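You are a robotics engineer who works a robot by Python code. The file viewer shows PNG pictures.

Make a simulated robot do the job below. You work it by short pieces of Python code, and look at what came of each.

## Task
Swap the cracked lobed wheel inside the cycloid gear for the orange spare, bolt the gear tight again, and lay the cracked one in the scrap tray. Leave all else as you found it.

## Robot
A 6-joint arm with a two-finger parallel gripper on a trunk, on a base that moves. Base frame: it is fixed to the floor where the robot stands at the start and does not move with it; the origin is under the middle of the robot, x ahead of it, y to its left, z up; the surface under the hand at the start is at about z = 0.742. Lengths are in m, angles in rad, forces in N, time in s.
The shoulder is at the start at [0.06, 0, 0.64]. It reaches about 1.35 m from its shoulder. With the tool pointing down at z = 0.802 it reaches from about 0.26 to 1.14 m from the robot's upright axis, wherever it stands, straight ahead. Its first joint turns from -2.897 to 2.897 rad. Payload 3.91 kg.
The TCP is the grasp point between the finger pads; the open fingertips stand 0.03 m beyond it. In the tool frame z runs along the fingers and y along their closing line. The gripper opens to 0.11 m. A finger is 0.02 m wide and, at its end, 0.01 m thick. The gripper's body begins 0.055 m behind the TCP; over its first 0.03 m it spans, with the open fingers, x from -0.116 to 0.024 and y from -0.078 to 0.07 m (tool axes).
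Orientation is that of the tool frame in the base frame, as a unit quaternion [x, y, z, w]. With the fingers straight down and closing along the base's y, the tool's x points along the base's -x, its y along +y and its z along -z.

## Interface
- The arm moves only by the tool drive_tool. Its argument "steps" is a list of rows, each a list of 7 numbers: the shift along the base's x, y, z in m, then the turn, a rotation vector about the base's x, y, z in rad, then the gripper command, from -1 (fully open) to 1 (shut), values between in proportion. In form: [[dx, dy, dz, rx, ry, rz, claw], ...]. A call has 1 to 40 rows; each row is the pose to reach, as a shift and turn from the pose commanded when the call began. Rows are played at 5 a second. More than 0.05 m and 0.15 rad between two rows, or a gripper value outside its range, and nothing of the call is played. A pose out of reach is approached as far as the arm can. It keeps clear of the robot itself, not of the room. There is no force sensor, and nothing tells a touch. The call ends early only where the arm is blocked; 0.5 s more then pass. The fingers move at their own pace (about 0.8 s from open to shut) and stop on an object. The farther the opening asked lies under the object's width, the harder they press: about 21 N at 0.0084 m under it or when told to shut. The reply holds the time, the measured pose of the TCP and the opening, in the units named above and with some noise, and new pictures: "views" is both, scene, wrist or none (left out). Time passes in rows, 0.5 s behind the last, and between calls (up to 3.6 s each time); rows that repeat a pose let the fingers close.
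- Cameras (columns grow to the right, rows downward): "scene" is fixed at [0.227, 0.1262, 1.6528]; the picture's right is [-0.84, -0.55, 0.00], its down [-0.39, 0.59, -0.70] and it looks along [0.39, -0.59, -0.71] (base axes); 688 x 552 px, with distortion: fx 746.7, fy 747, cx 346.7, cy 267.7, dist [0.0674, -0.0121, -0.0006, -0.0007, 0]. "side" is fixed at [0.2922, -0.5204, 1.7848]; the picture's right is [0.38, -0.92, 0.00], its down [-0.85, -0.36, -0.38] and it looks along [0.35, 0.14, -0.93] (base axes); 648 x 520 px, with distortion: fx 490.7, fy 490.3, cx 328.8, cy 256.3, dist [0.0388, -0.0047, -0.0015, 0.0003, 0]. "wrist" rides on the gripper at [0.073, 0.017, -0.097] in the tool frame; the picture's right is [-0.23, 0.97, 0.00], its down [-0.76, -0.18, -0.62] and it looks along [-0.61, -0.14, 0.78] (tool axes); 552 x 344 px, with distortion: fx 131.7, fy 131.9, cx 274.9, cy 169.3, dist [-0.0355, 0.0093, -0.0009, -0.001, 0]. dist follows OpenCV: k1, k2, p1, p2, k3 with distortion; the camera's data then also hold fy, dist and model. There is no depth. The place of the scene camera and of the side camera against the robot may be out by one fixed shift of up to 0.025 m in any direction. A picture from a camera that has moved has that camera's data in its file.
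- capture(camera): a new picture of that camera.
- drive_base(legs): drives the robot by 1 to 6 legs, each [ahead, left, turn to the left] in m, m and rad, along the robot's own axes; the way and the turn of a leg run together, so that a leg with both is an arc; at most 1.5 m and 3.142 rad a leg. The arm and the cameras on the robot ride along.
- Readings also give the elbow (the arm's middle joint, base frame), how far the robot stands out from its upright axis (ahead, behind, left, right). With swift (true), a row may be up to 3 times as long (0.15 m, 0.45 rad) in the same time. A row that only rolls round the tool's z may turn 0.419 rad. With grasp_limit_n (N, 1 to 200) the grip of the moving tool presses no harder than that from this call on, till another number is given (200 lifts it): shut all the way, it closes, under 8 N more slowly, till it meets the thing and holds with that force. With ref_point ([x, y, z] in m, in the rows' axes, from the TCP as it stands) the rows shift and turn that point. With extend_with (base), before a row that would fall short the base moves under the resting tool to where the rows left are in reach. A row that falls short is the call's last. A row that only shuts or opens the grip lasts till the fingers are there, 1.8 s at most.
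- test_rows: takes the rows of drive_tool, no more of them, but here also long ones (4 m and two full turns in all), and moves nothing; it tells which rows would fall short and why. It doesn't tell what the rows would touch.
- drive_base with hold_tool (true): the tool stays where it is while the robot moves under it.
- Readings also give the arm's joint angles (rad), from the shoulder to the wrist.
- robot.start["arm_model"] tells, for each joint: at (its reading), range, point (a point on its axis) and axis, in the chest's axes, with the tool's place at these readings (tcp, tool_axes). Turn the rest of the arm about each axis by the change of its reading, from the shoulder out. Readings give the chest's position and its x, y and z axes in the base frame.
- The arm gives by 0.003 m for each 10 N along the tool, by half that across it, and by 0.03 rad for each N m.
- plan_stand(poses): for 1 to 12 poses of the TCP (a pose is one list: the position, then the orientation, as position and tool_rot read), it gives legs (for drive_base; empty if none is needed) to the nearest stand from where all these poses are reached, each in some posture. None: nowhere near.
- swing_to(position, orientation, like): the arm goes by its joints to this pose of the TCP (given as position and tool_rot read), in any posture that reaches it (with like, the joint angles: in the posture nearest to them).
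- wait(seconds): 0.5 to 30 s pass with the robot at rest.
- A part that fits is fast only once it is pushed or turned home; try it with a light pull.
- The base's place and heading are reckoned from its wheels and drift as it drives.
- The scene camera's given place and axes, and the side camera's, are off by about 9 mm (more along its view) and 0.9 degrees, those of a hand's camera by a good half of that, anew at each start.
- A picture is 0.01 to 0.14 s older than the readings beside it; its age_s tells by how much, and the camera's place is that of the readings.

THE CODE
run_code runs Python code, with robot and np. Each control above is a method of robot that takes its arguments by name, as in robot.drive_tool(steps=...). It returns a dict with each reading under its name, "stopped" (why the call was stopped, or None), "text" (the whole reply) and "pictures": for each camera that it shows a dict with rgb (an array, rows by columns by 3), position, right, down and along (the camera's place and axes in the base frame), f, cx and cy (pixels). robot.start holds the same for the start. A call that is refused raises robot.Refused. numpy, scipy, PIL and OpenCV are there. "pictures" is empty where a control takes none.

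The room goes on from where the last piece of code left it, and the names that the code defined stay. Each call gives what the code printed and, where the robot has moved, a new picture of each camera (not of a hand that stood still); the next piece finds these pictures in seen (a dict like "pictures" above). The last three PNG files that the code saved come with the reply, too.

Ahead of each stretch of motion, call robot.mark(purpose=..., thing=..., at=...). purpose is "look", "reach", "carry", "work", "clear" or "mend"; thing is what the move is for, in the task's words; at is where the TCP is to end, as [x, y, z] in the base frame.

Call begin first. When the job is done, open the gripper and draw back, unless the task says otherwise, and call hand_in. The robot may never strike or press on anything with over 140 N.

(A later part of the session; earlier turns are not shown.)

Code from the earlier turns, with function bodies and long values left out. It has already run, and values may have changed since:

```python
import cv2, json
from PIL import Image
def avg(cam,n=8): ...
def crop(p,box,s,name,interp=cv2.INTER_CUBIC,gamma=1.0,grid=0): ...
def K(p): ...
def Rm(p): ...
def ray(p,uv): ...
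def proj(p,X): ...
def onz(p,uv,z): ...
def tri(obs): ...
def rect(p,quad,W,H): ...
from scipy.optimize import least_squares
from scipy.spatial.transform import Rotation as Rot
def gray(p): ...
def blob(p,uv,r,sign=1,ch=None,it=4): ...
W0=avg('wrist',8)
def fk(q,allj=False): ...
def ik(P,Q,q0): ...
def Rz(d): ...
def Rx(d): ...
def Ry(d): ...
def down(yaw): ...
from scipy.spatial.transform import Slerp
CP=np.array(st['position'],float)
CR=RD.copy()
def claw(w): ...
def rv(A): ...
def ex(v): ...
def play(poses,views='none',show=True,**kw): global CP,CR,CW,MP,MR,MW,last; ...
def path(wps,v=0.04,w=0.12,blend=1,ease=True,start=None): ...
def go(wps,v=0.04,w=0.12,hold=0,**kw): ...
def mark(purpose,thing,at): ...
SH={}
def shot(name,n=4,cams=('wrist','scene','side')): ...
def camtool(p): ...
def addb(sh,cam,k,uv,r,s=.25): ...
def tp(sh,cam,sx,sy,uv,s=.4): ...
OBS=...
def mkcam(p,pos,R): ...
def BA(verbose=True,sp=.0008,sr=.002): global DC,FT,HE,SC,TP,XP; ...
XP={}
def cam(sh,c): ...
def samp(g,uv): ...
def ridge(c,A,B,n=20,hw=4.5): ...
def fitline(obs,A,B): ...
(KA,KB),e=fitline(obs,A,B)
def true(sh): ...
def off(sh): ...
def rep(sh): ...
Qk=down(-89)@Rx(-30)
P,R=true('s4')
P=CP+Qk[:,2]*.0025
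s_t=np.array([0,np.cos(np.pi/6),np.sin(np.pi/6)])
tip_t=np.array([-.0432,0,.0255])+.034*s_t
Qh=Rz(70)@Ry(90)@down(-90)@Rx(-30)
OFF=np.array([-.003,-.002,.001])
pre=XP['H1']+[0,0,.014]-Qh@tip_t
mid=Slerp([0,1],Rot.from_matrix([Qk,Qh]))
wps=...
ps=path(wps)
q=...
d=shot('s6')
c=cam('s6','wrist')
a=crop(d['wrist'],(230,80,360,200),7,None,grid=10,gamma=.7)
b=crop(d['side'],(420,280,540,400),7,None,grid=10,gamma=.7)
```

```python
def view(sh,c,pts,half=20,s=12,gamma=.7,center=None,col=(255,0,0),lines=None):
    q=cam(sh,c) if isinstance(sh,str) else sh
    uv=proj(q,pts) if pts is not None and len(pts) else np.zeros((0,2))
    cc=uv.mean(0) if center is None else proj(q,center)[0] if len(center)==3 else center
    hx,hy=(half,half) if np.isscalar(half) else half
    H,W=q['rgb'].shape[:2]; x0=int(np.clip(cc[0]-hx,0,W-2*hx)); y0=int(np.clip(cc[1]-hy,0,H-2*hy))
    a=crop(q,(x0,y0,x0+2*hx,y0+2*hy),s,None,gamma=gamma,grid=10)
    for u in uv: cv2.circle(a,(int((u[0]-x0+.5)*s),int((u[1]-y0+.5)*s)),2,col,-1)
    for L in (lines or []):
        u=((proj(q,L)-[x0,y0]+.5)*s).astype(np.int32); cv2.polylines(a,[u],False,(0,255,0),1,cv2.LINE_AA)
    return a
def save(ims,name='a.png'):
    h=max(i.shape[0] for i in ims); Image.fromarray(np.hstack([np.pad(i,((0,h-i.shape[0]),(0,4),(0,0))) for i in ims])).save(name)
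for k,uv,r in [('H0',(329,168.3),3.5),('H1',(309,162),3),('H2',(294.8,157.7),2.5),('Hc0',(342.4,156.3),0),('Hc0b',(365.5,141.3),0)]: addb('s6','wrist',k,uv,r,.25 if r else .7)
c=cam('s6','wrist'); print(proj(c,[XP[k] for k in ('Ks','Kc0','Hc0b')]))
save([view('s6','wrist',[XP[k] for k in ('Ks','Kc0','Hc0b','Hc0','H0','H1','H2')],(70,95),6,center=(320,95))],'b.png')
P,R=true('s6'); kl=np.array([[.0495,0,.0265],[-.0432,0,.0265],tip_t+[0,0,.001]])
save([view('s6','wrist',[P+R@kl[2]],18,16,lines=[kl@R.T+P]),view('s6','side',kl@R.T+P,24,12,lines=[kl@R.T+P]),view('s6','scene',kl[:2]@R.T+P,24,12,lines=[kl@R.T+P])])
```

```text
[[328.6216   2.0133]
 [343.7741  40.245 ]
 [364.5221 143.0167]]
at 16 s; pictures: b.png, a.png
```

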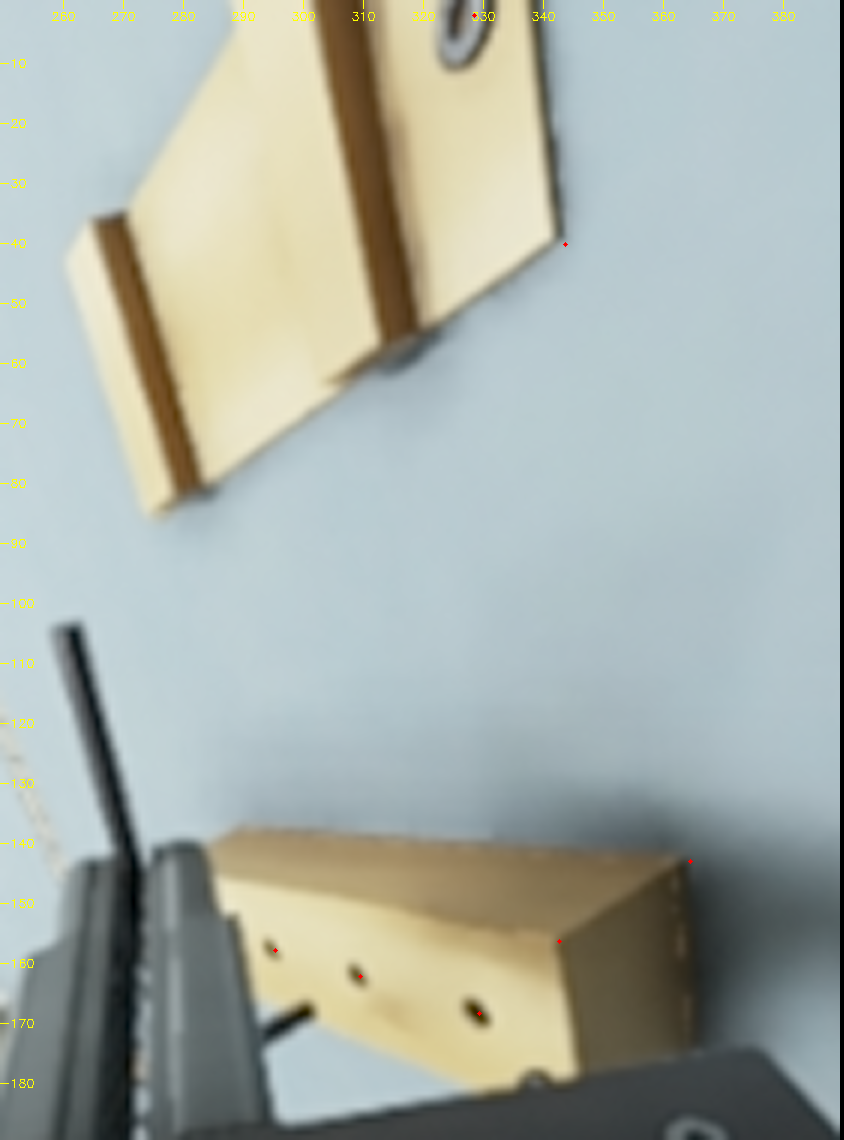

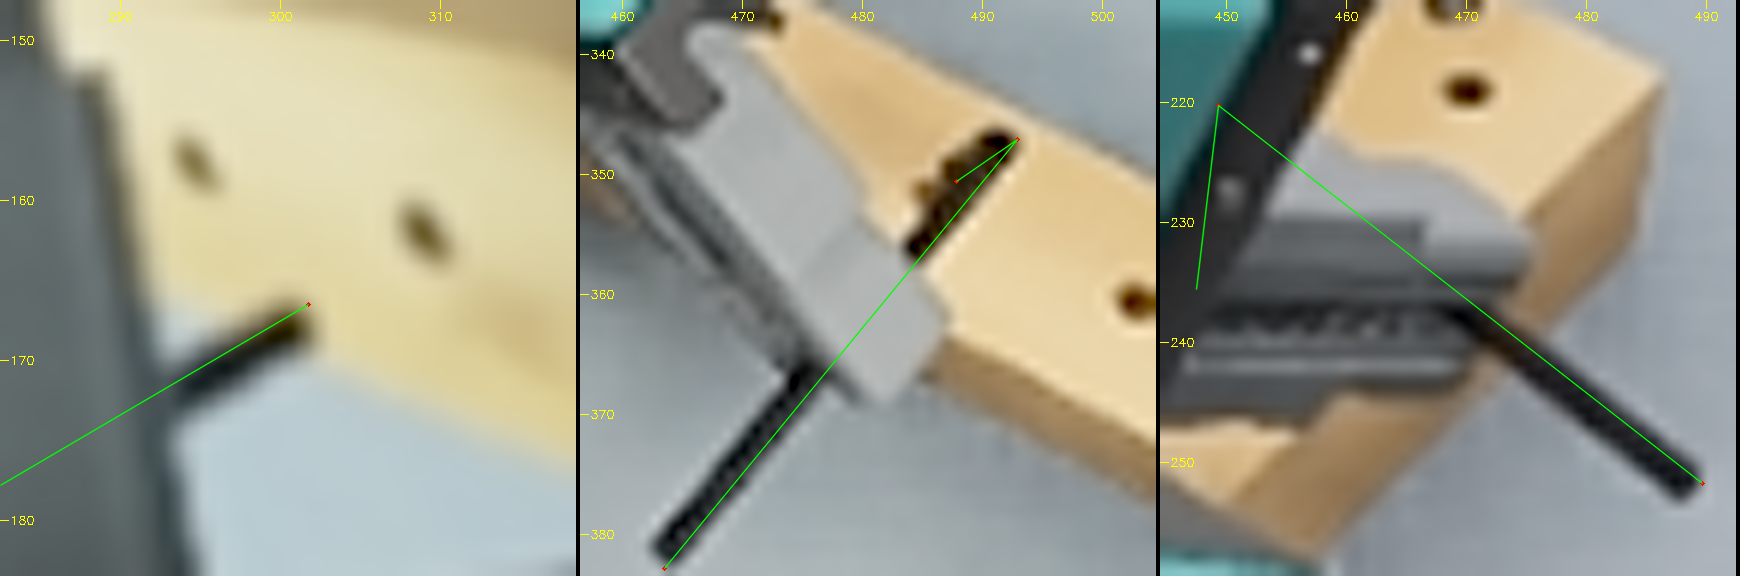

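```python
OBS[:]=[o for o in OBS if not(o[0]=='s6' and o[2]=='Hc0b')]
addb('s6','wrist','Kc0',(342.2,38.8),0,.7); addb('s6','wrist','Hc0b',(363.6,142.4),0,1.)
OBS+=[('s6','wrist','kt6',np.array((260.7,103.5)),.3),('s6','side','kt6',np.array((463.1,382.0)),.3),('s6','scene','kt6',np.array((488.9,252.3)),.3)]
OBS+=[('s6','wrist','ks6',np.array((301.3,167.4)),.3),('s6','side','ks6',np.array((486.8,350.3)),.6)]
BA()
P,R=true('s6')
cs=[cam('s6',c) for c in ('wrist','side','scene')]
t6=XP['kt6']; l=R[:,0]
obs=[(cs[0],ridge(cs[0],t6-.003*l,t6-.034*l,hw=6)[0]),(cs[1],ridge(cs[1],t6-.003*l,t6-.034*l,hw=3.5)[0]),(cs[2],ridge(cs[2],t6-.003*l,t6-.022*l,hw=4)[0]),(cs[1],ridge(cs[1],t6-.064*l,t6-.07*l,4,hw=3)[0])]
(a,b),e=fitline(obs,t6,t6-.0928*l); print(a,b,e,'tool',R.T@(a-P),R.T@(b-P))
print('short tip',XP['ks6'],R.T@(XP['ks6']-P),'hole',XP['H1'],'len',np.linalg.norm(XP['ks6']-b))
```

```text
s0 scene rms 0.14 []
s0 side rms 0.2 []
s0 wrist rms 0.28 [((1, 1), (0.9, 0.5))]
s1 wrist rms 0.12 []
s2 wrist rms 0.31 []
s3 wrist rms 0.24 []
s1 scene rms 0.11 []
s2 scene rms 0.22 []
s3 scene rms 0.3 []
s4 wrist rms 0.09 []
s4 scene rms 0.3 []
s6 wrist rms 0.16 []
s6 side rms 0.21 []
s6 scene rms 0.18 []
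scene [-0.0039  0.0003 -0.0142  0.0082 -0.0044 -0.0023] side [-0.0056 -0.0003 -0.0081  0.0127  0.0085  0.0107] he [-0.0022  0.0014 -0.0044 -0.0021  0.009   0.004 ] ft [-0.0005  0.0011 -0.0002]
sd he [0.0005 0.0004 0.0007 0.0019 0.0029 0.0018 0.0002 0.0002 0.0005]
s0 d [-0.2413 -0.1218  0.1441 -0.5038  0.9465 -0.0816] vs cmd [-2.327  -0.1705  0.5132] [-1.3534  2.9409  0.3815]
s1 d [ 0.9852  0.065   0.0531  0.0996 -0.2396  1.1414] vs cmd [-2.3463 -0.5853  1.0262] [-0.2765  3.5815  1.7919]
s2 d [-0.3068  0.0172  0.0693 -0.0731  0.4559 -0.6451] vs cmd [-4.4736 -2.6186  1.6623] [ 1.3396  0.6744 -2.3991]
s3 d [ 0.336  -0.2472  0.3967 -0.0533 -0.1978 -0.7252] vs cmd [-2.7762 -2.8019  0.3957] [ 4.1783 -1.7394 -1.4102]
s4 d [-0.841   0.3274 -0.2145 -0.0347  0.1294  0.7229] vs cmd [-3.9847 -1.6433  1.6904] [ 3.7656  0.3223 -1.0906]
s6 d [ 0.1537 -0.0347 -0.4217  0.0826 -0.7694 -0.1408] vs cmd [-2.7377 -1.5118  0.8016] [ 2.228   0.4555 -1.1245]
[ 0.499  -0.6899  0.8224] [ 0.5861 -0.7219  0.8232] 0.04828986417932762 tool [0.049  0.0003 0.0252] [-0.0438 -0.0006  0.025 ]
short tip [ 0.5847 -0.7199  0.7905] [-0.0419  0.0284  0.0401] hole [ 0.585  -0.7223  0.775 ] len 0.03275779219467519
at 16 s; pictures: none, as the robot has not moved
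```

```python
def topview(c,center,half,z=None,res=0.0001,e1=(1,0,0),e2=(0,1,0),order=cv2.INTER_CUBIC):
    n=int(2*half/res); s=(np.arange(n)-(n-1)/2)*res; xx,yy=np.meshgrid(s,-s)
    X=np.array(center)+xx[...,None]*np.array(e1)+yy[...,None]*np.array(e2)
    uv=proj(c,X.reshape(-1,3)).astype(np.float32)
    return cv2.remap(c['rgb'].astype(np.float32),uv[:,0].reshape(n,n),uv[:,1].reshape(n,n),order)
def u8(a,g=1): return (255*(np.clip(a,0,255)/255)**g).astype(np.uint8)
c=cam('s6','wrist'); g=gray(c)
for dd in (.005,.012,.02,.028):
    X=t6-dd*l; v=X-c['position']; e=np.cross(l,v); e/=np.linalg.norm(e); s=np.linspace(-.006,.006,25)
    print(dd,samp(g,proj(c,X+s[:,None]*e)).round(0))
def area(c,X,R=.006):
    a=gray(topview(c,X,R+.001)); n=len(a); s=(np.arange(n)-(n-1)/2)*1e-4; d=np.hypot(*np.meshgrid(s,s)); bg=np.median(a[(d>R-.001)&(d<R)]); lo=a[d<R].min()
    return 2*np.sqrt(((a<(bg+lo)/2)&(d<R)).sum()/np.pi)*.1
for sh,cn,k in [('s0','scene','H0'),('s0','scene','H1'),('s0','side','H1'),('s4','wrist','H0'),('s6','wrist','H0'),('s1','wrist','P1'),('s1','wrist','P5'),('s0','scene','P0'),('s2','wrist','B1'),('s2','wrist','B0'),('s0','side','B1')]:
    print(sh,cn,k,area(cam(sh,cn),XP[k],.007))
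save([u8(topview(cam('s2','wrist'),XP[k]+[0,0,.002],.008,res=.00004),.6) for k in ('B0','B1','B3')])
```

```text
0.005 [189. 189. 189. 190. 190. 188. 171. 150. 107.  66.  34.  14.  25.  41.  65.  85. 101. 123. 150. 172. 190. 194. 195. 194. 194.]
0.012 [189. 189. 190. 191. 192. 192. 181. 164. 122.  78.  44.  13.  22.  32.  48.  64.  87. 113. 151. 183. 191. 196. 194. 193. 193.]
0.02 [189. 189. 189. 190. 190. 189. 177. 152. 116.  74.  41.  22.  18.  27.  40.  57.  80. 109. 139. 166. 184. 191. 194. 193. 192.]
0.028 [188. 188. 188. 189. 188. 185. 170. 144. 112.  76.  44.  24.  12.  21.  32.  46.  63.  93. 124. 154. 183. 189. 192. 192. 192.]
s0 scene H0 5.979344982200256
s0 scene H1 5.814164592847245
s0 side H1 5.910811543902653
s4 wrist H0 5.683492522202442
s6 wrist H0 5.590888196275101
s1 wrist P1 7.726720019039888
s1 wrist P5 8.345430072621388
s0 scene P0 8.781081187938161
s2 wrist B1 9.267833602726911
s2 wrist B0 9.8911943979203
s0 side B1 9.467632436325117
at 16 s; pictures: a.png
```

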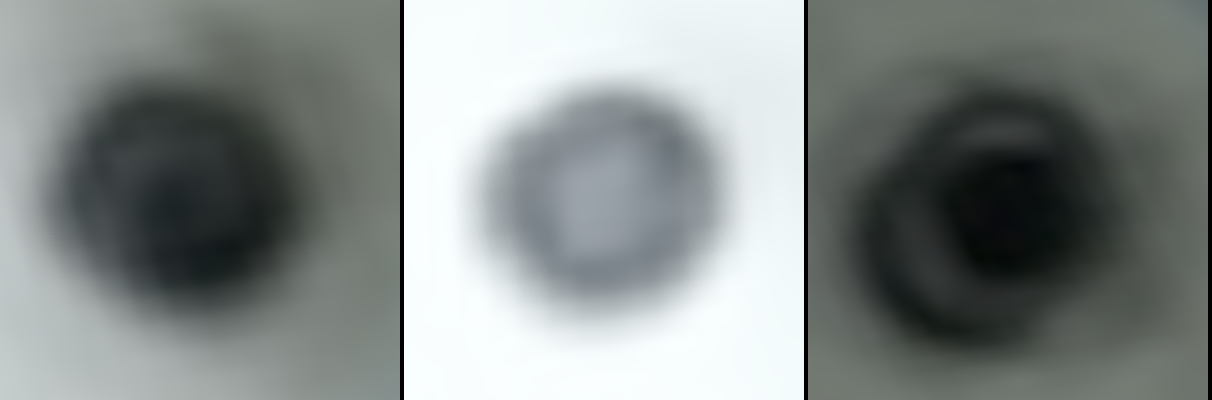

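```python
go([(CP+[-.0011,-.0004,-.0125],None,None,.006)])
d=shot('s7'); rep('s7')
def locate(sh,obs,prior=(.0008,.002),verbose=True):
    """refine the tool pose of a shot from wrist observations [(X,uv,sigma)]"""
    P0,R0=camtool(SH[sh]['wrist']); X=np.array([o[0] for o in obs]); U=np.array([o[1] for o in obs]); sg=np.array([o[2] for o in obs])[:,None]
    def f(x):
        P=P0+x[:3];R=ex(x[3:])@R0; c=mkcam(W0,P+R@HE[0],R@HE[1]); return np.r_[((proj(c,X)-U)/sg).ravel(),x[:3]/prior[0],x[3:]/prior[1]]
    s=least_squares(f,np.zeros(6),loss='soft_l1',f_scale=1.5,x_scale=.001); TP[sh]=(P0+s.x[:3],ex(s.x[3:])@R0)
    if verbose: print('locate',(s.x*1e3).round(1),'res',(s.fun[:-6].reshape(-1,2)*sg).round(1).tolist())
c=cam('s7','wrist')
locate('s7',[(XP[k],blob(c,proj(c,XP[k])[0],r),.2) for k,r in (('H0',3.5),('H2',2.5))]); rep('s7')
P,R=true('s7'); kl=np.array([[.049,.0003,.0252],[-.0438,-.0006,.025],[-.0438,.0286,.0425]]); kw=kl@R.T+P; print(kw)
save([view('s7','wrist',[kw[2],XP['H1']],18,16,lines=[kw]),view('s7','side',kw,24,12,lines=[kw]),view('s7','scene',kw[:2],24,12,lines=[kw])])
```

```text
t 16.9 pos [ 0.5524 -0.6867  0.8228] err mm [-1.7 -1.5  0.9] rot mrad [ 3.  3. -3.] w 0.0045 q [0.754, 0.38, 0.0, 1.733, -1.262, 0.988, 0.34]
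s7 true [ 0.5503 -0.6876  0.8232] off mm [-3.8 -2.4  1.3] mrad [ 3.2  1.6 -2.9]
locate [ 0.6  0.6  0.   0.3 -0.2 -0.4] res [[0.1, 0.1], [-0.0, -0.1]]
s7 true [ 0.5508 -0.6869  0.8233] off mm [-3.3 -1.8  1.3] mrad [ 3.4  1.4 -3.3]
[[ 0.4974 -0.6903  0.8105]
 [ 0.5844 -0.7226  0.8111]
 [ 0.5841 -0.723   0.7771]]
at 17 s; pictures: scene, wrist, side, a.png
```

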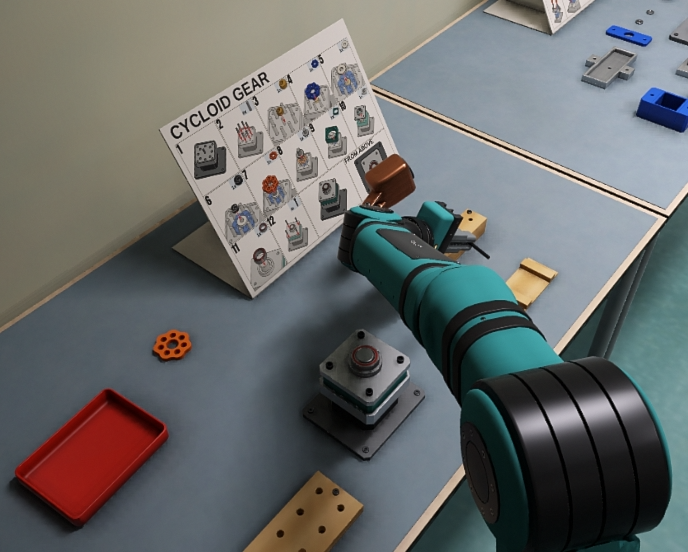

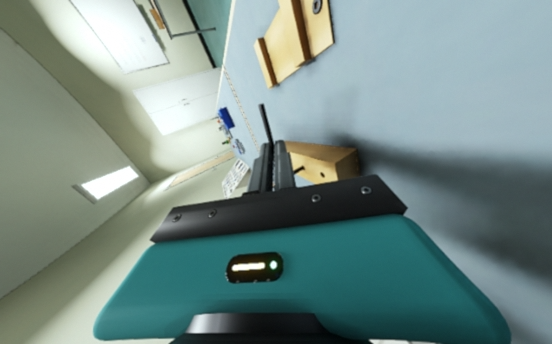

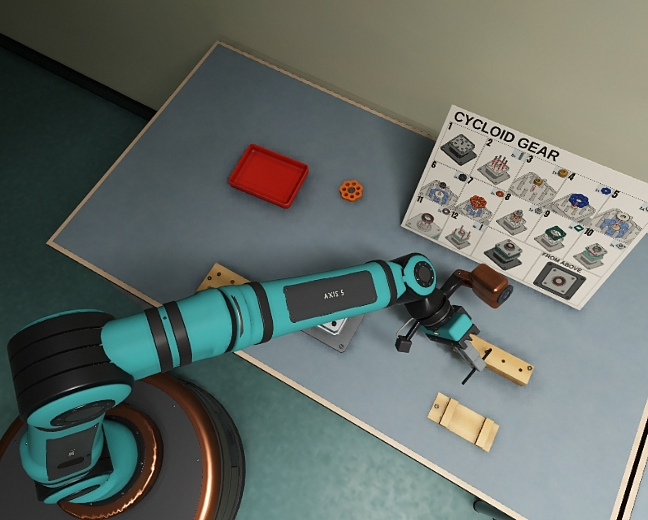

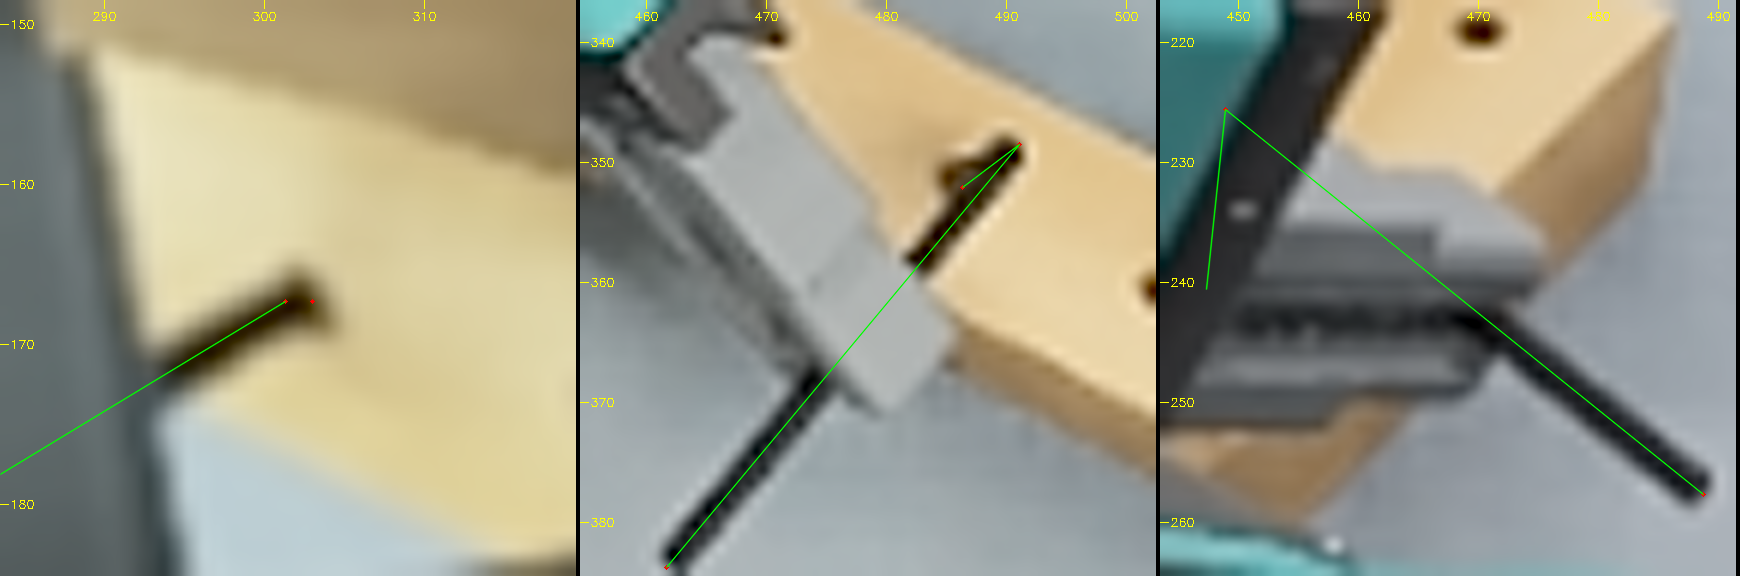

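```python
P0=CP+[.0008,.0006,0]
play([(P0+[0,0,-.0005],CR,0),(P0+[0,0,-.002],CR,0),(P0+[0,0,-.004],CR,0),(P0+[0,0,-.007],CR,0)])
d=shot('s8'); c=cam('s8','wrist')
locate('s8',[(XP[k],blob(c,proj(c,XP[k])[0],r),.2) for k,r in (('H0',3.5),('H2',2.2))]); rep('s8')
P,R=true('s8'); kw=kl@R.T+P; print(kw)
save([view('s8','wrist',np.r_[kw,[XP['H1']]],40,8,lines=[kw]),view('s8','side',kw,24,12,lines=[kw]),view('s8','scene',kw[:2],24,12,lines=[kw])])
```

```text
t 18.0 pos [ 0.5521 -0.6862  0.8167] err mm [-2.8 -1.6  1.8] rot mrad [ 3.  3. -3.] w 0.0045 q [0.754, 0.386, 0.0, 1.74, -1.269, 0.986, 0.354]
locate [ 0.7 -0.3  0.3  1.9 -0.4 -0.9] res [[-0.3, 0.4], [1.0, -1.4]]
s8 true [ 0.5514 -0.6869  0.8153] off mm [-3.5 -2.3  0.4] mrad [ 5.4  1.4 -3.5]
[[ 0.4979 -0.6902  0.8025]
 [ 0.5849 -0.7225  0.8031]
 [ 0.5847 -0.7229  0.7691]]
at 18 s; pictures: scene, wrist, side, a.png
```

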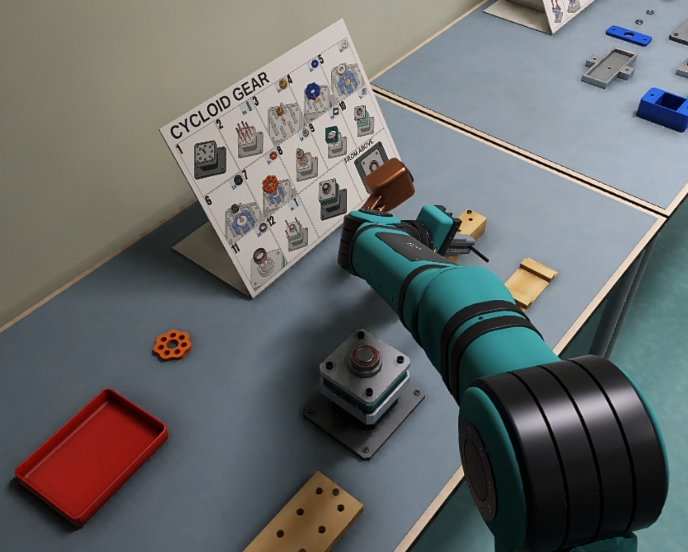

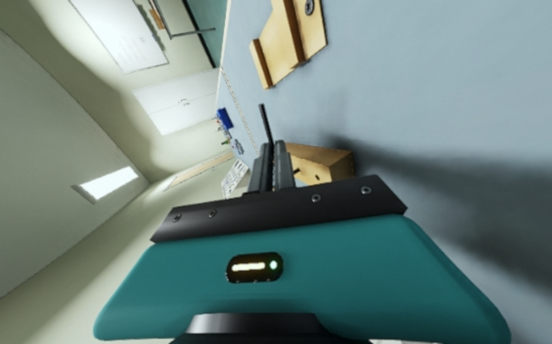

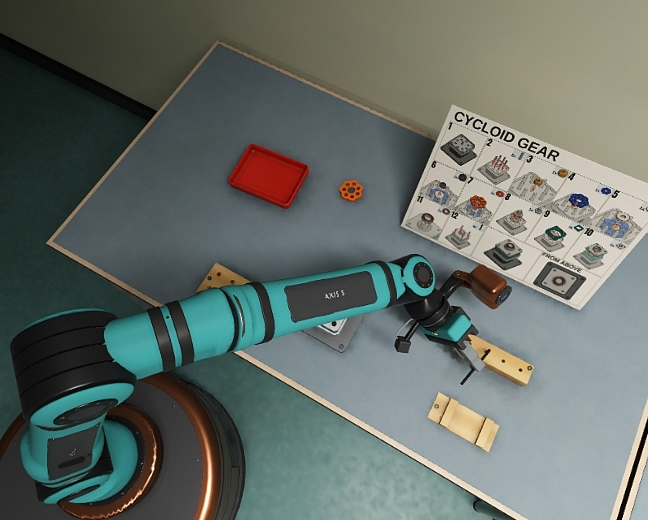

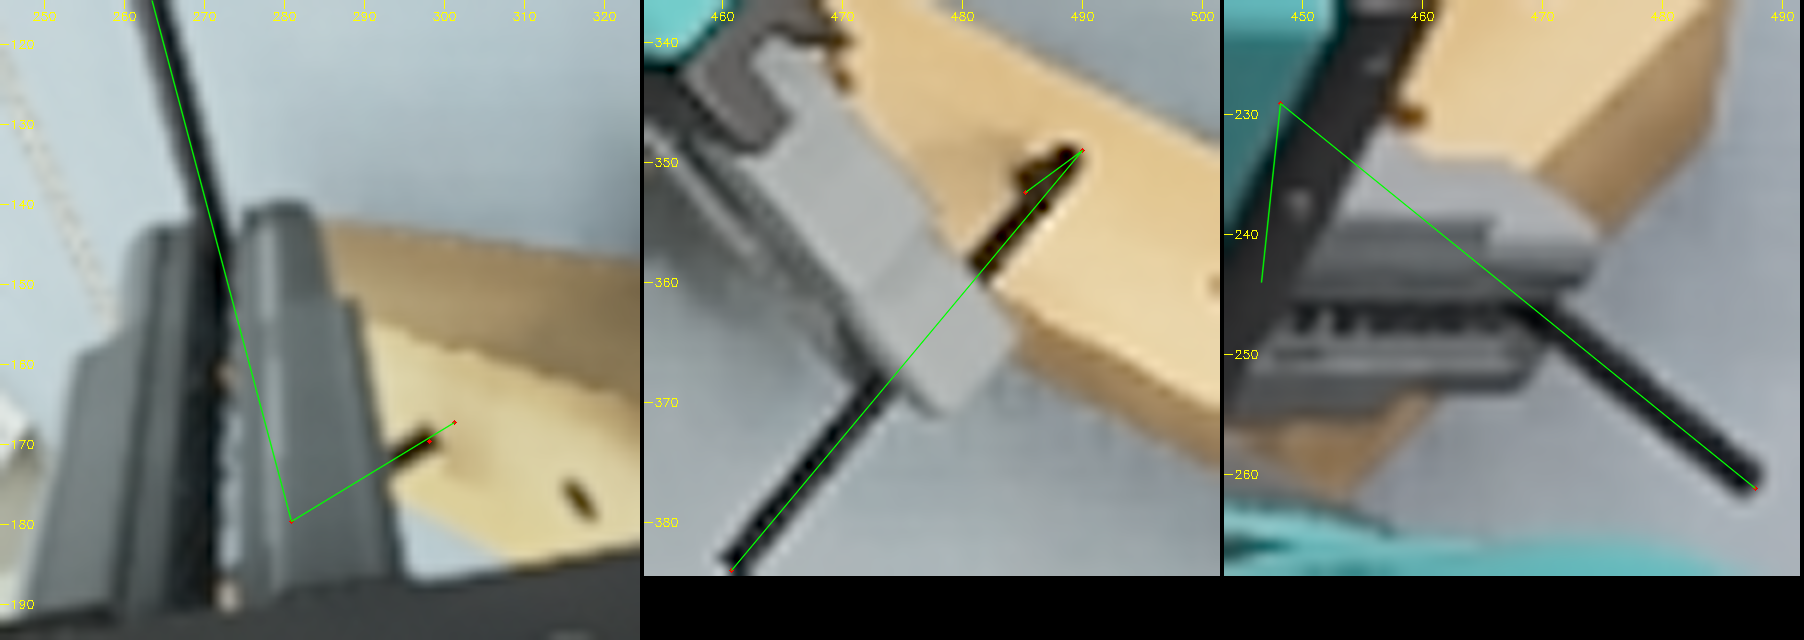

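```python
go([(CP+[0,0,-.018],None,None,.006)])
shot('s9',2); rep('s9')
P0=CP.copy()
mark('clear','hex key',P0-Qh[:,2]*.03)
play([(P0,Qh,.010),(P0,Qh,.018),(P0,Qh,.018)])
G=XP['H1']+.043*np.array([-.94,.342,0]); G[2]=0.783
mark('reach','hex key',G+[0,0,.02])
go([(P0-Qh[:,2]*.02,Qh,.018,.012),(G+[.012,.035,.075],down(-60)@Rx(25),.018),(G+[.003,.01,.085],down(-125),.018),(G+[.003,.002,.06],down(-200),.018)],w=.14)
d=shot('s10'); rep('s10')
save([view('s10','wrist',[XP['H0'],XP['H1'],XP['H2'],XP['H3']],(110,85),6,center=(275,85))])
```

```text
t 19.1 pos [ 0.5526 -0.6862  0.7986] err mm [-2.3 -1.6  1.7] rot mrad [ 4.  1. -2.] w 0.0045 q [0.754, 0.4, 0.0, 1.754, -1.286, 0.977, 0.386]
s9 true [ 0.5525 -0.6859  0.7994] off mm [-2.4 -1.3  2.5] mrad [ 3.1  2.3 -2.3]
t 20.5 pos [ 0.5524 -0.6857  0.7985] err mm [-2.5 -1.1  1.6] rot mrad [ 1.  1. -2.] w 0.0184 q [0.754, 0.398, 0.0, 1.756, -1.29, 0.977, 0.391]
t 26.7 pos [ 0.5449 -0.7071  0.8441] err mm [-2.7 -1.5  1.1] rot mrad [0. 0. 1.] w 0.0184 q [0.97, 0.473, 0.0, 1.353, 0.002, 1.314, 2.52]
s10 true [ 0.5445 -0.7072  0.8434] off mm [-3.1 -1.6  0.4] mrad [ 3.4  0.7 -1.2]
at 27 s; pictures: scene, wrist, side, a.png
```

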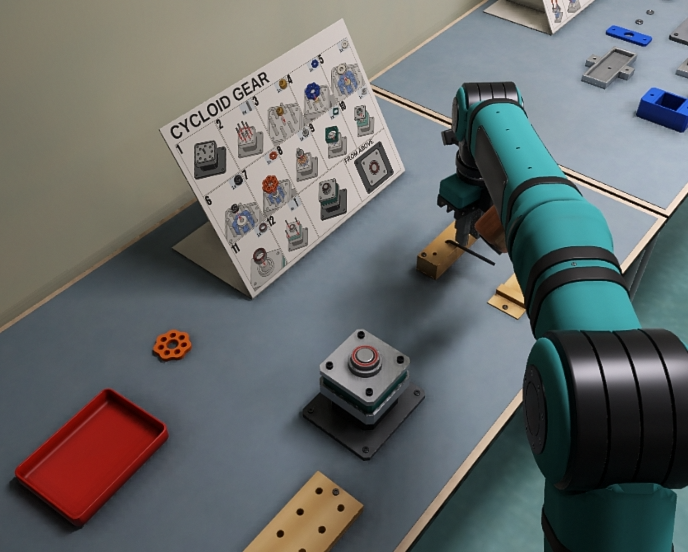

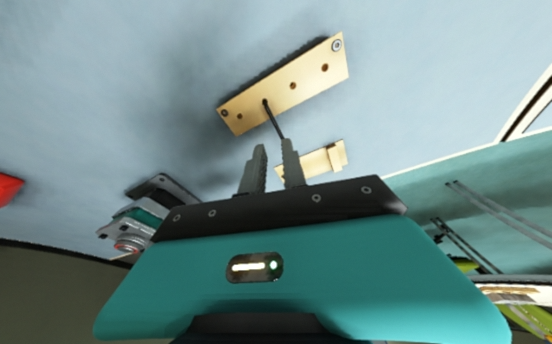

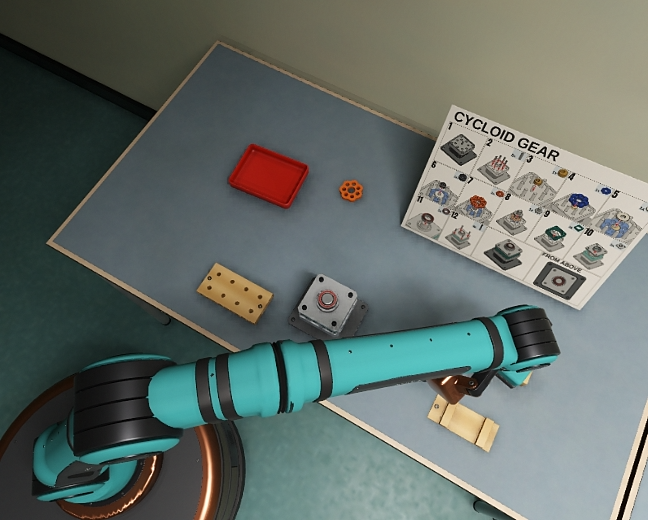

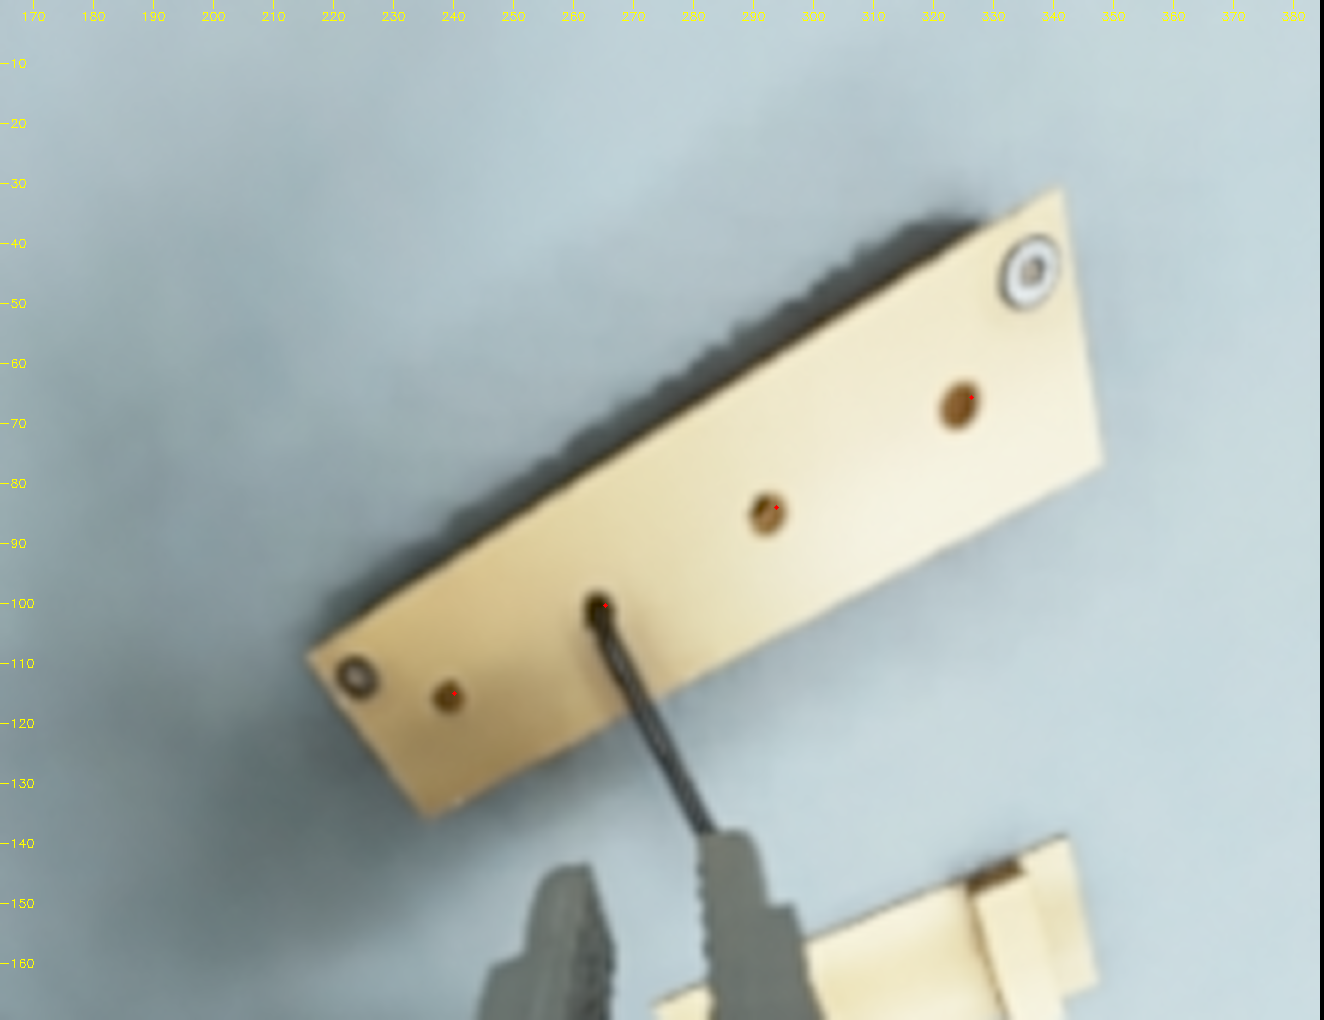

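```python
for k,uv,r in [('H0',(239.2,115.6),4),('H2',(292.4,85),4.8),('H3',(324.4,67),5.2),('Hs0',(223.8,112.4),0),('Hs1',(336.2,44.8),0),('Hc0',(236,136.6),0),('Hc1',(348.4,77),0),('Hc2',(215,108.7),0)]: addb('s10','wrist',k,uv,r,.25 if r else .5)
c=cam('s7','wrist')
for k,r in (('H0',3.5),('H2',2.5)): addb('s7','wrist',k,proj(c,XP[k])[0],r)
tp('s10','wrist',1,1,(280.9,139.3));tp('s10','wrist',1,-1,(262.4,143.2))
BA()
h=XP['H1']
save([view('s10','scene',[h],(40,28),12,center=(470,245))])
```

```text
s0 scene rms 0.15 []
s0 side rms 0.19 [('Hc0b', (0.3, 1.1))]
s0 wrist rms 0.28 [((1, 1), (0.8, 0.6))]
s1 wrist rms 0.12 []
s2 wrist rms 0.31 [('B0', (-0.6, 0.1))]
s3 wrist rms 0.24 []
s1 scene rms 0.14 []
s2 scene rms 0.26 []
s3 scene rms 0.32 []
s4 wrist rms 0.09 []
s4 scene rms 0.32 []
s6 wrist rms 0.18 []
s6 side rms 0.2 []
s6 scene rms 0.18 []
s10 wrist rms 0.17 []
s7 wrist rms 0.04 []
scene [-0.0038 -0.0003 -0.0137  0.0089 -0.0041 -0.0021] side [-0.005  -0.0003 -0.0083  0.0132  0.0092  0.0108] he [-0.0021  0.0014 -0.005  -0.0021  0.0095  0.004 ] ft [-0.0005  0.0012 -0.0003]
sd he [0.0005 0.0003 0.0006 0.0018 0.0027 0.0016 0.0002 0.0002 0.0005]
s0 d [-0.2302 -0.1002  0.1124 -0.2681  0.7543  0.0222] vs cmd [-2.3159 -0.1489  0.4815] [-1.1179  2.7487  0.4854]
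s1 d [ 0.9018  0.0417 -0.0216  0.135  -0.2641  1.1259] vs cmd [-2.4297 -0.6085  0.9515] [-0.2411  3.557   1.7764]
s10 d [-0.3226 -0.9451  0.2528 -0.3817  0.0483 -0.9635] vs cmd [-3.4417 -2.5182  0.6356] [ 3.0469  0.7123 -2.1186]
s2 d [-0.4443  0.0819  0.0339 -0.0923  0.622  -0.5268] vs cmd [-4.6112 -2.5539  1.6268] [ 1.3204  0.8405 -2.2809]
s3 d [ 0.4095 -0.0142  0.2742 -0.0386  0.0233 -0.3862] vs cmd [-2.7028 -2.569   0.2732] [ 4.1932 -1.5176 -1.0717]
s4 d [-0.7848  0.6042 -0.3047 -0.0695  0.266   1.1576] vs cmd [-3.9284 -1.3666  1.6002] [ 3.7306  0.4597 -0.6562]
s6 d [ 0.0079 -0.1538 -0.3593  0.0246 -0.7158  0.0294] vs cmd [-2.8834 -1.6309  0.864 ] [ 2.1698  0.5092 -0.9544]
s7 d [ 0.5615  0.3626  0.0334  0.0582 -0.1552  0.0343] vs cmd [-3.2566 -2.0501  1.3297] [ 3.2259  1.4172 -2.8702]
at 27 s; pictures: a.png
```

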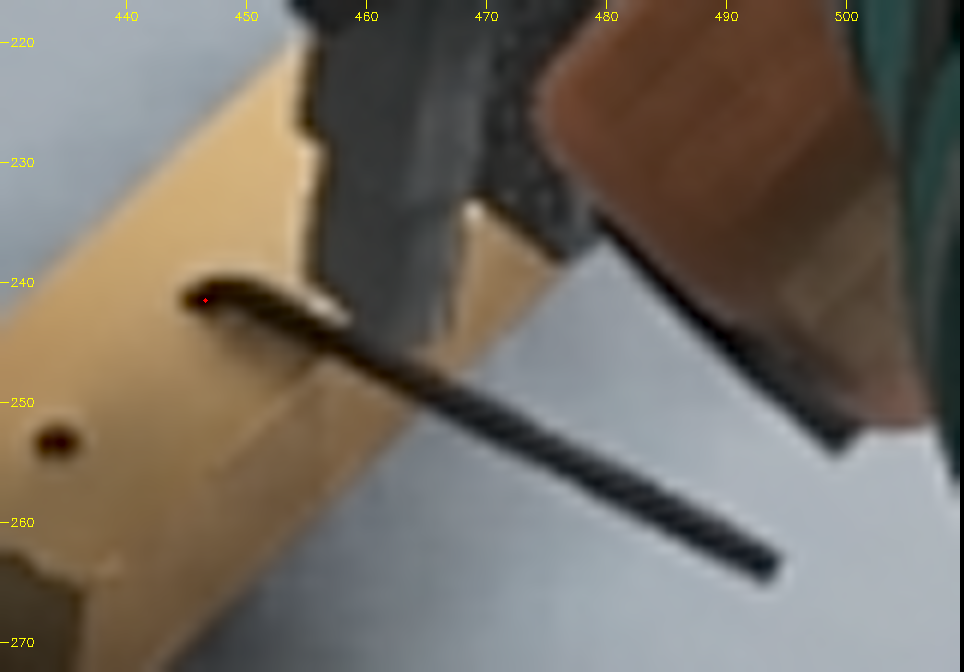

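```python
cw,cs_=cam('s10','wrist'),cam('s10','scene')
t=onz(cs_,[(494,264)],.782)[0]; a0=np.r_[XP['H1'][:2],.782]; l=(t-a0)/np.linalg.norm(t-a0); print(t,np.linalg.norm(t-a0))
obs=[(cw,ridge(cw,a0+.012*l,a0+.05*l,hw=5)[0]),(cs_,ridge(cs_,a0+.04*l,a0+.088*l,hw=4)[0])]
(a,b),e=fitline(obs,a0,t); print(a,b,e,np.degrees(np.arctan2(*(b-a)[[1,0]])), np.degrees(np.arcsin((b-a)[2]/np.linalg.norm(b-a))))
print(XP['H1'])
```

```text
[ 0.4935 -0.7096  0.782 ] 0.09201847209041712
[ 0.5848 -0.7211  0.7809] [ 0.4932 -0.7115  0.7801] 0.06816608760368946 173.981790755251 -0.4803978694236338
[ 0.5847 -0.7216  0.7754]
at 27 s; pictures: none, as the robot has not moved
```

```python
OFF=np.array([-.0032,-.0021,.0010]); 
l=(b-a)/np.linalg.norm(b-a); G=a+.034*l; tg=G+[0,0,.022]; Q=down(-186)
mark('reach','hex key',tg)
go([(tg-OFF+[0,0,.018],Q,.018,.015),(tg-OFF,Q,.014,.01)])
P0=CP.copy(); play([(P0,Q,.006),(P0,Q,0),(P0,Q,0)])
d=shot('s11'); 
def holes(sh,keys,r=None,extra=()):
    TP.pop(sh,None); c=cam(sh,'wrist'); obs=[]
    for k in keys:
        X=XP[k]; rad=(.003 if k[0]=='H' else .0042)
        u=proj(c,X)[0]; rp=np.linalg.norm(proj(c,[X+[rad,0,0],X+[0,rad,0],X+rad*np.array([.7,.7,0]),X+rad*np.array([.7,-.7,0])])-u,axis=1).max()
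        obs.append((X,blob(c,u,rp+1.4,it=6),.2))
    locate(sh,obs+list(extra))
holes('s11',['H0','H2','H3']); rep('s11')
P,R=true('s11'); print('key in tool',R.T@(a-P),R.T@(b-P))
save([view('s11','wrist',[a,XP['H1']],(60,55),8,center=(275,115),lines=[[a,b]]),view('s11','scene',[a],(40,28),10,center=(470,245),lines=[[a,b]])])
```

```text
t 28.1 pos [ 0.5512 -0.7171  0.8039] err mm [-3.  -1.7  2.3] rot mrad [ 2. -0. -1.] w 0.0145 q [0.97, 0.508, 0.0, 1.37, 0.002, 1.257, 2.278]
t 29.0 pos [ 0.5516 -0.7172  0.8041] err mm [-2.6 -1.8  2.5] rot mrad [ 4.  2. -1.] w 0.0039 q [0.969, 0.51, 0.0, 1.368, 0.0, 1.26, 2.279]
locate [ 0.   0.9  0.5  0.8 -0.2  2.3] res [[-0.0, 0.4], [0.0, -0.2], [-0.0, -0.0]]
s11 true [ 0.5517 -0.7177  0.8033] off mm [-2.5 -2.3  1.8] mrad [ 1.   1.2 -2.2]
key in tool [ 0.0333 -0.0002  0.0224] [-0.0587  0.      0.0233]
at 29 s; pictures: scene, wrist, side, a.png
```

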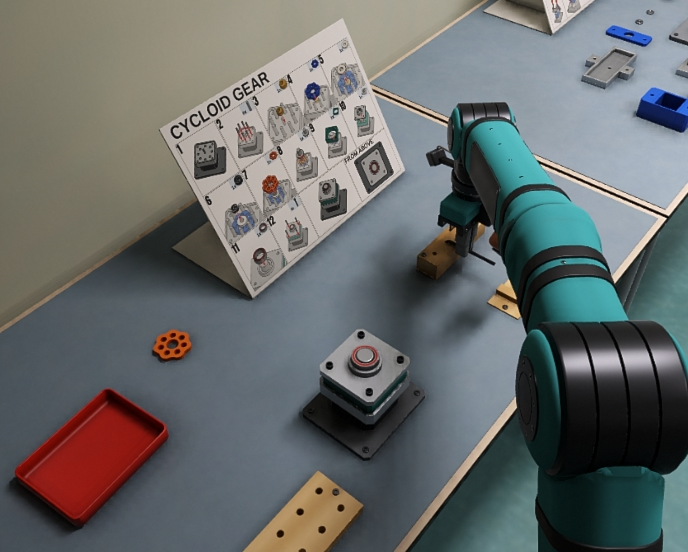

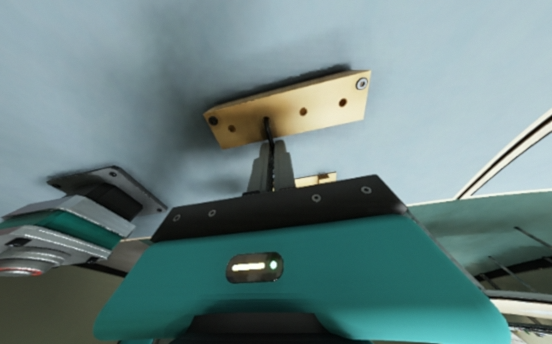

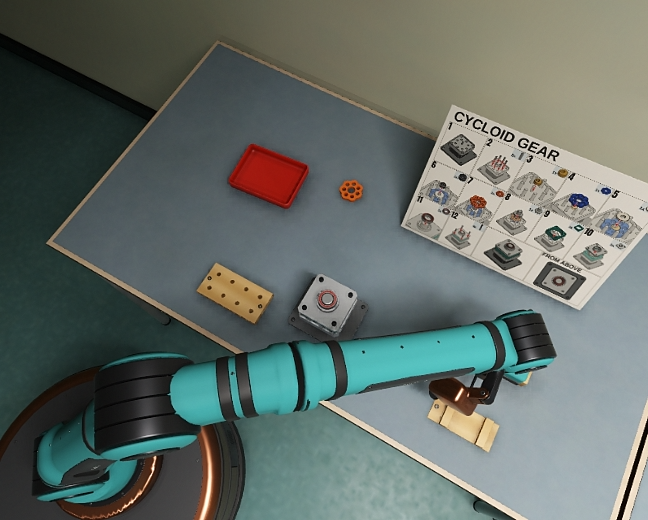

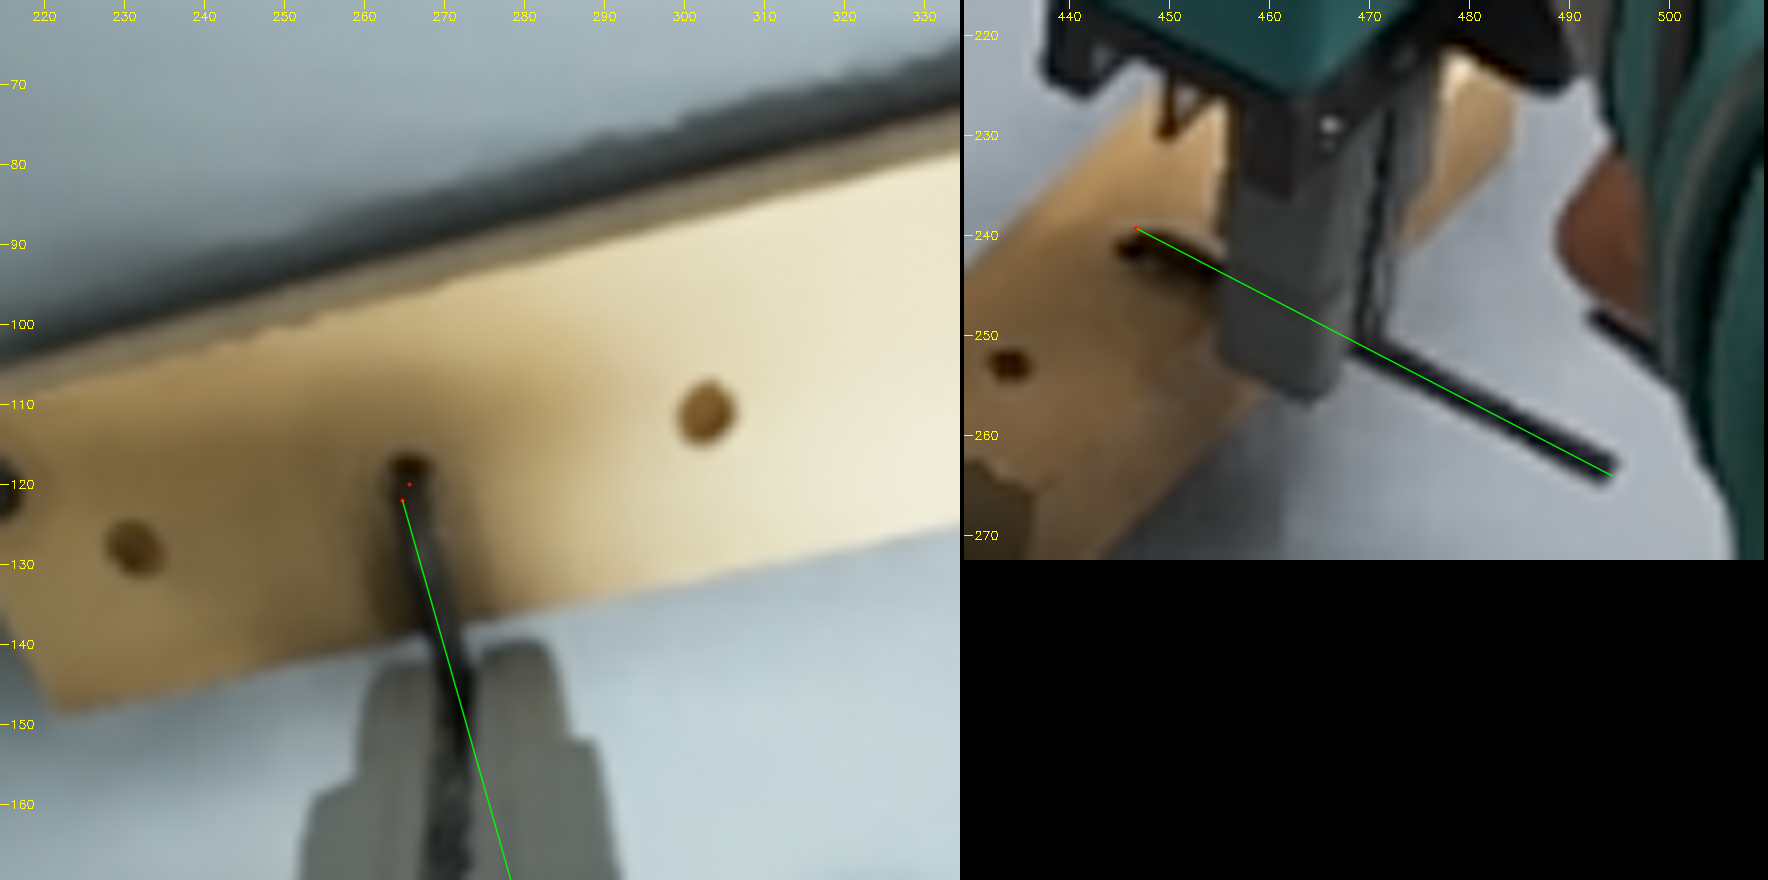

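```python
KT=np.array([.0336,0,.0562]); KL=np.array([[-.0587,0,.0233],[.0333,-.0002,.0224],KT])
print([XP['B%d'%i] for i in range(4)])
OFF=np.array([-.0035,-.002,.0012]); Q=down(-186)
pre=XP['B0']+[0,0,.0025+.012]-Q@KT
mark('carry','hex key',pre)
go([(CP+[0,0,.04],Q,0,.014),(CP+[0,.03,.085],Q,0,.03),(pre-OFF+[0,-.07,.015],Q,0,.045),(pre-OFF,Q,0,.025)])
d=shot('s12'); rep('s12'); P,R=true('s12')
BX=np.array([XP['B%d'%i] for i in range(4)])
save([view('s12','wrist',BX,(70,60),8,center=(255,125),lines=[KL@R.T+P]),view('s12','scene',BX,(50,55),8,center=(375,330),lines=[KL@R.T+P])])
```

```text
[array([ 0.5706, -0.4295,  0.8399]), array([ 0.5037, -0.4222,  0.8399]), array([ 0.5111, -0.3554,  0.8398]), array([ 0.5779, -0.3628,  0.8398])]
t 32.2 pos [ 0.5385 -0.4248  0.9119] err mm [-2.2 -0.8  2.5] rot mrad [ 4.  2. -1.] w 0.0039 q [0.726, 0.087, 0.0, 1.765, 0.0, 1.288, 2.522]
s12 true [ 0.5369 -0.4246  0.9116] off mm [-3.7 -0.6  2.2] mrad [ 2.4  1.2 -2.9]
at 32 s; pictures: scene, wrist, side, a.png
```

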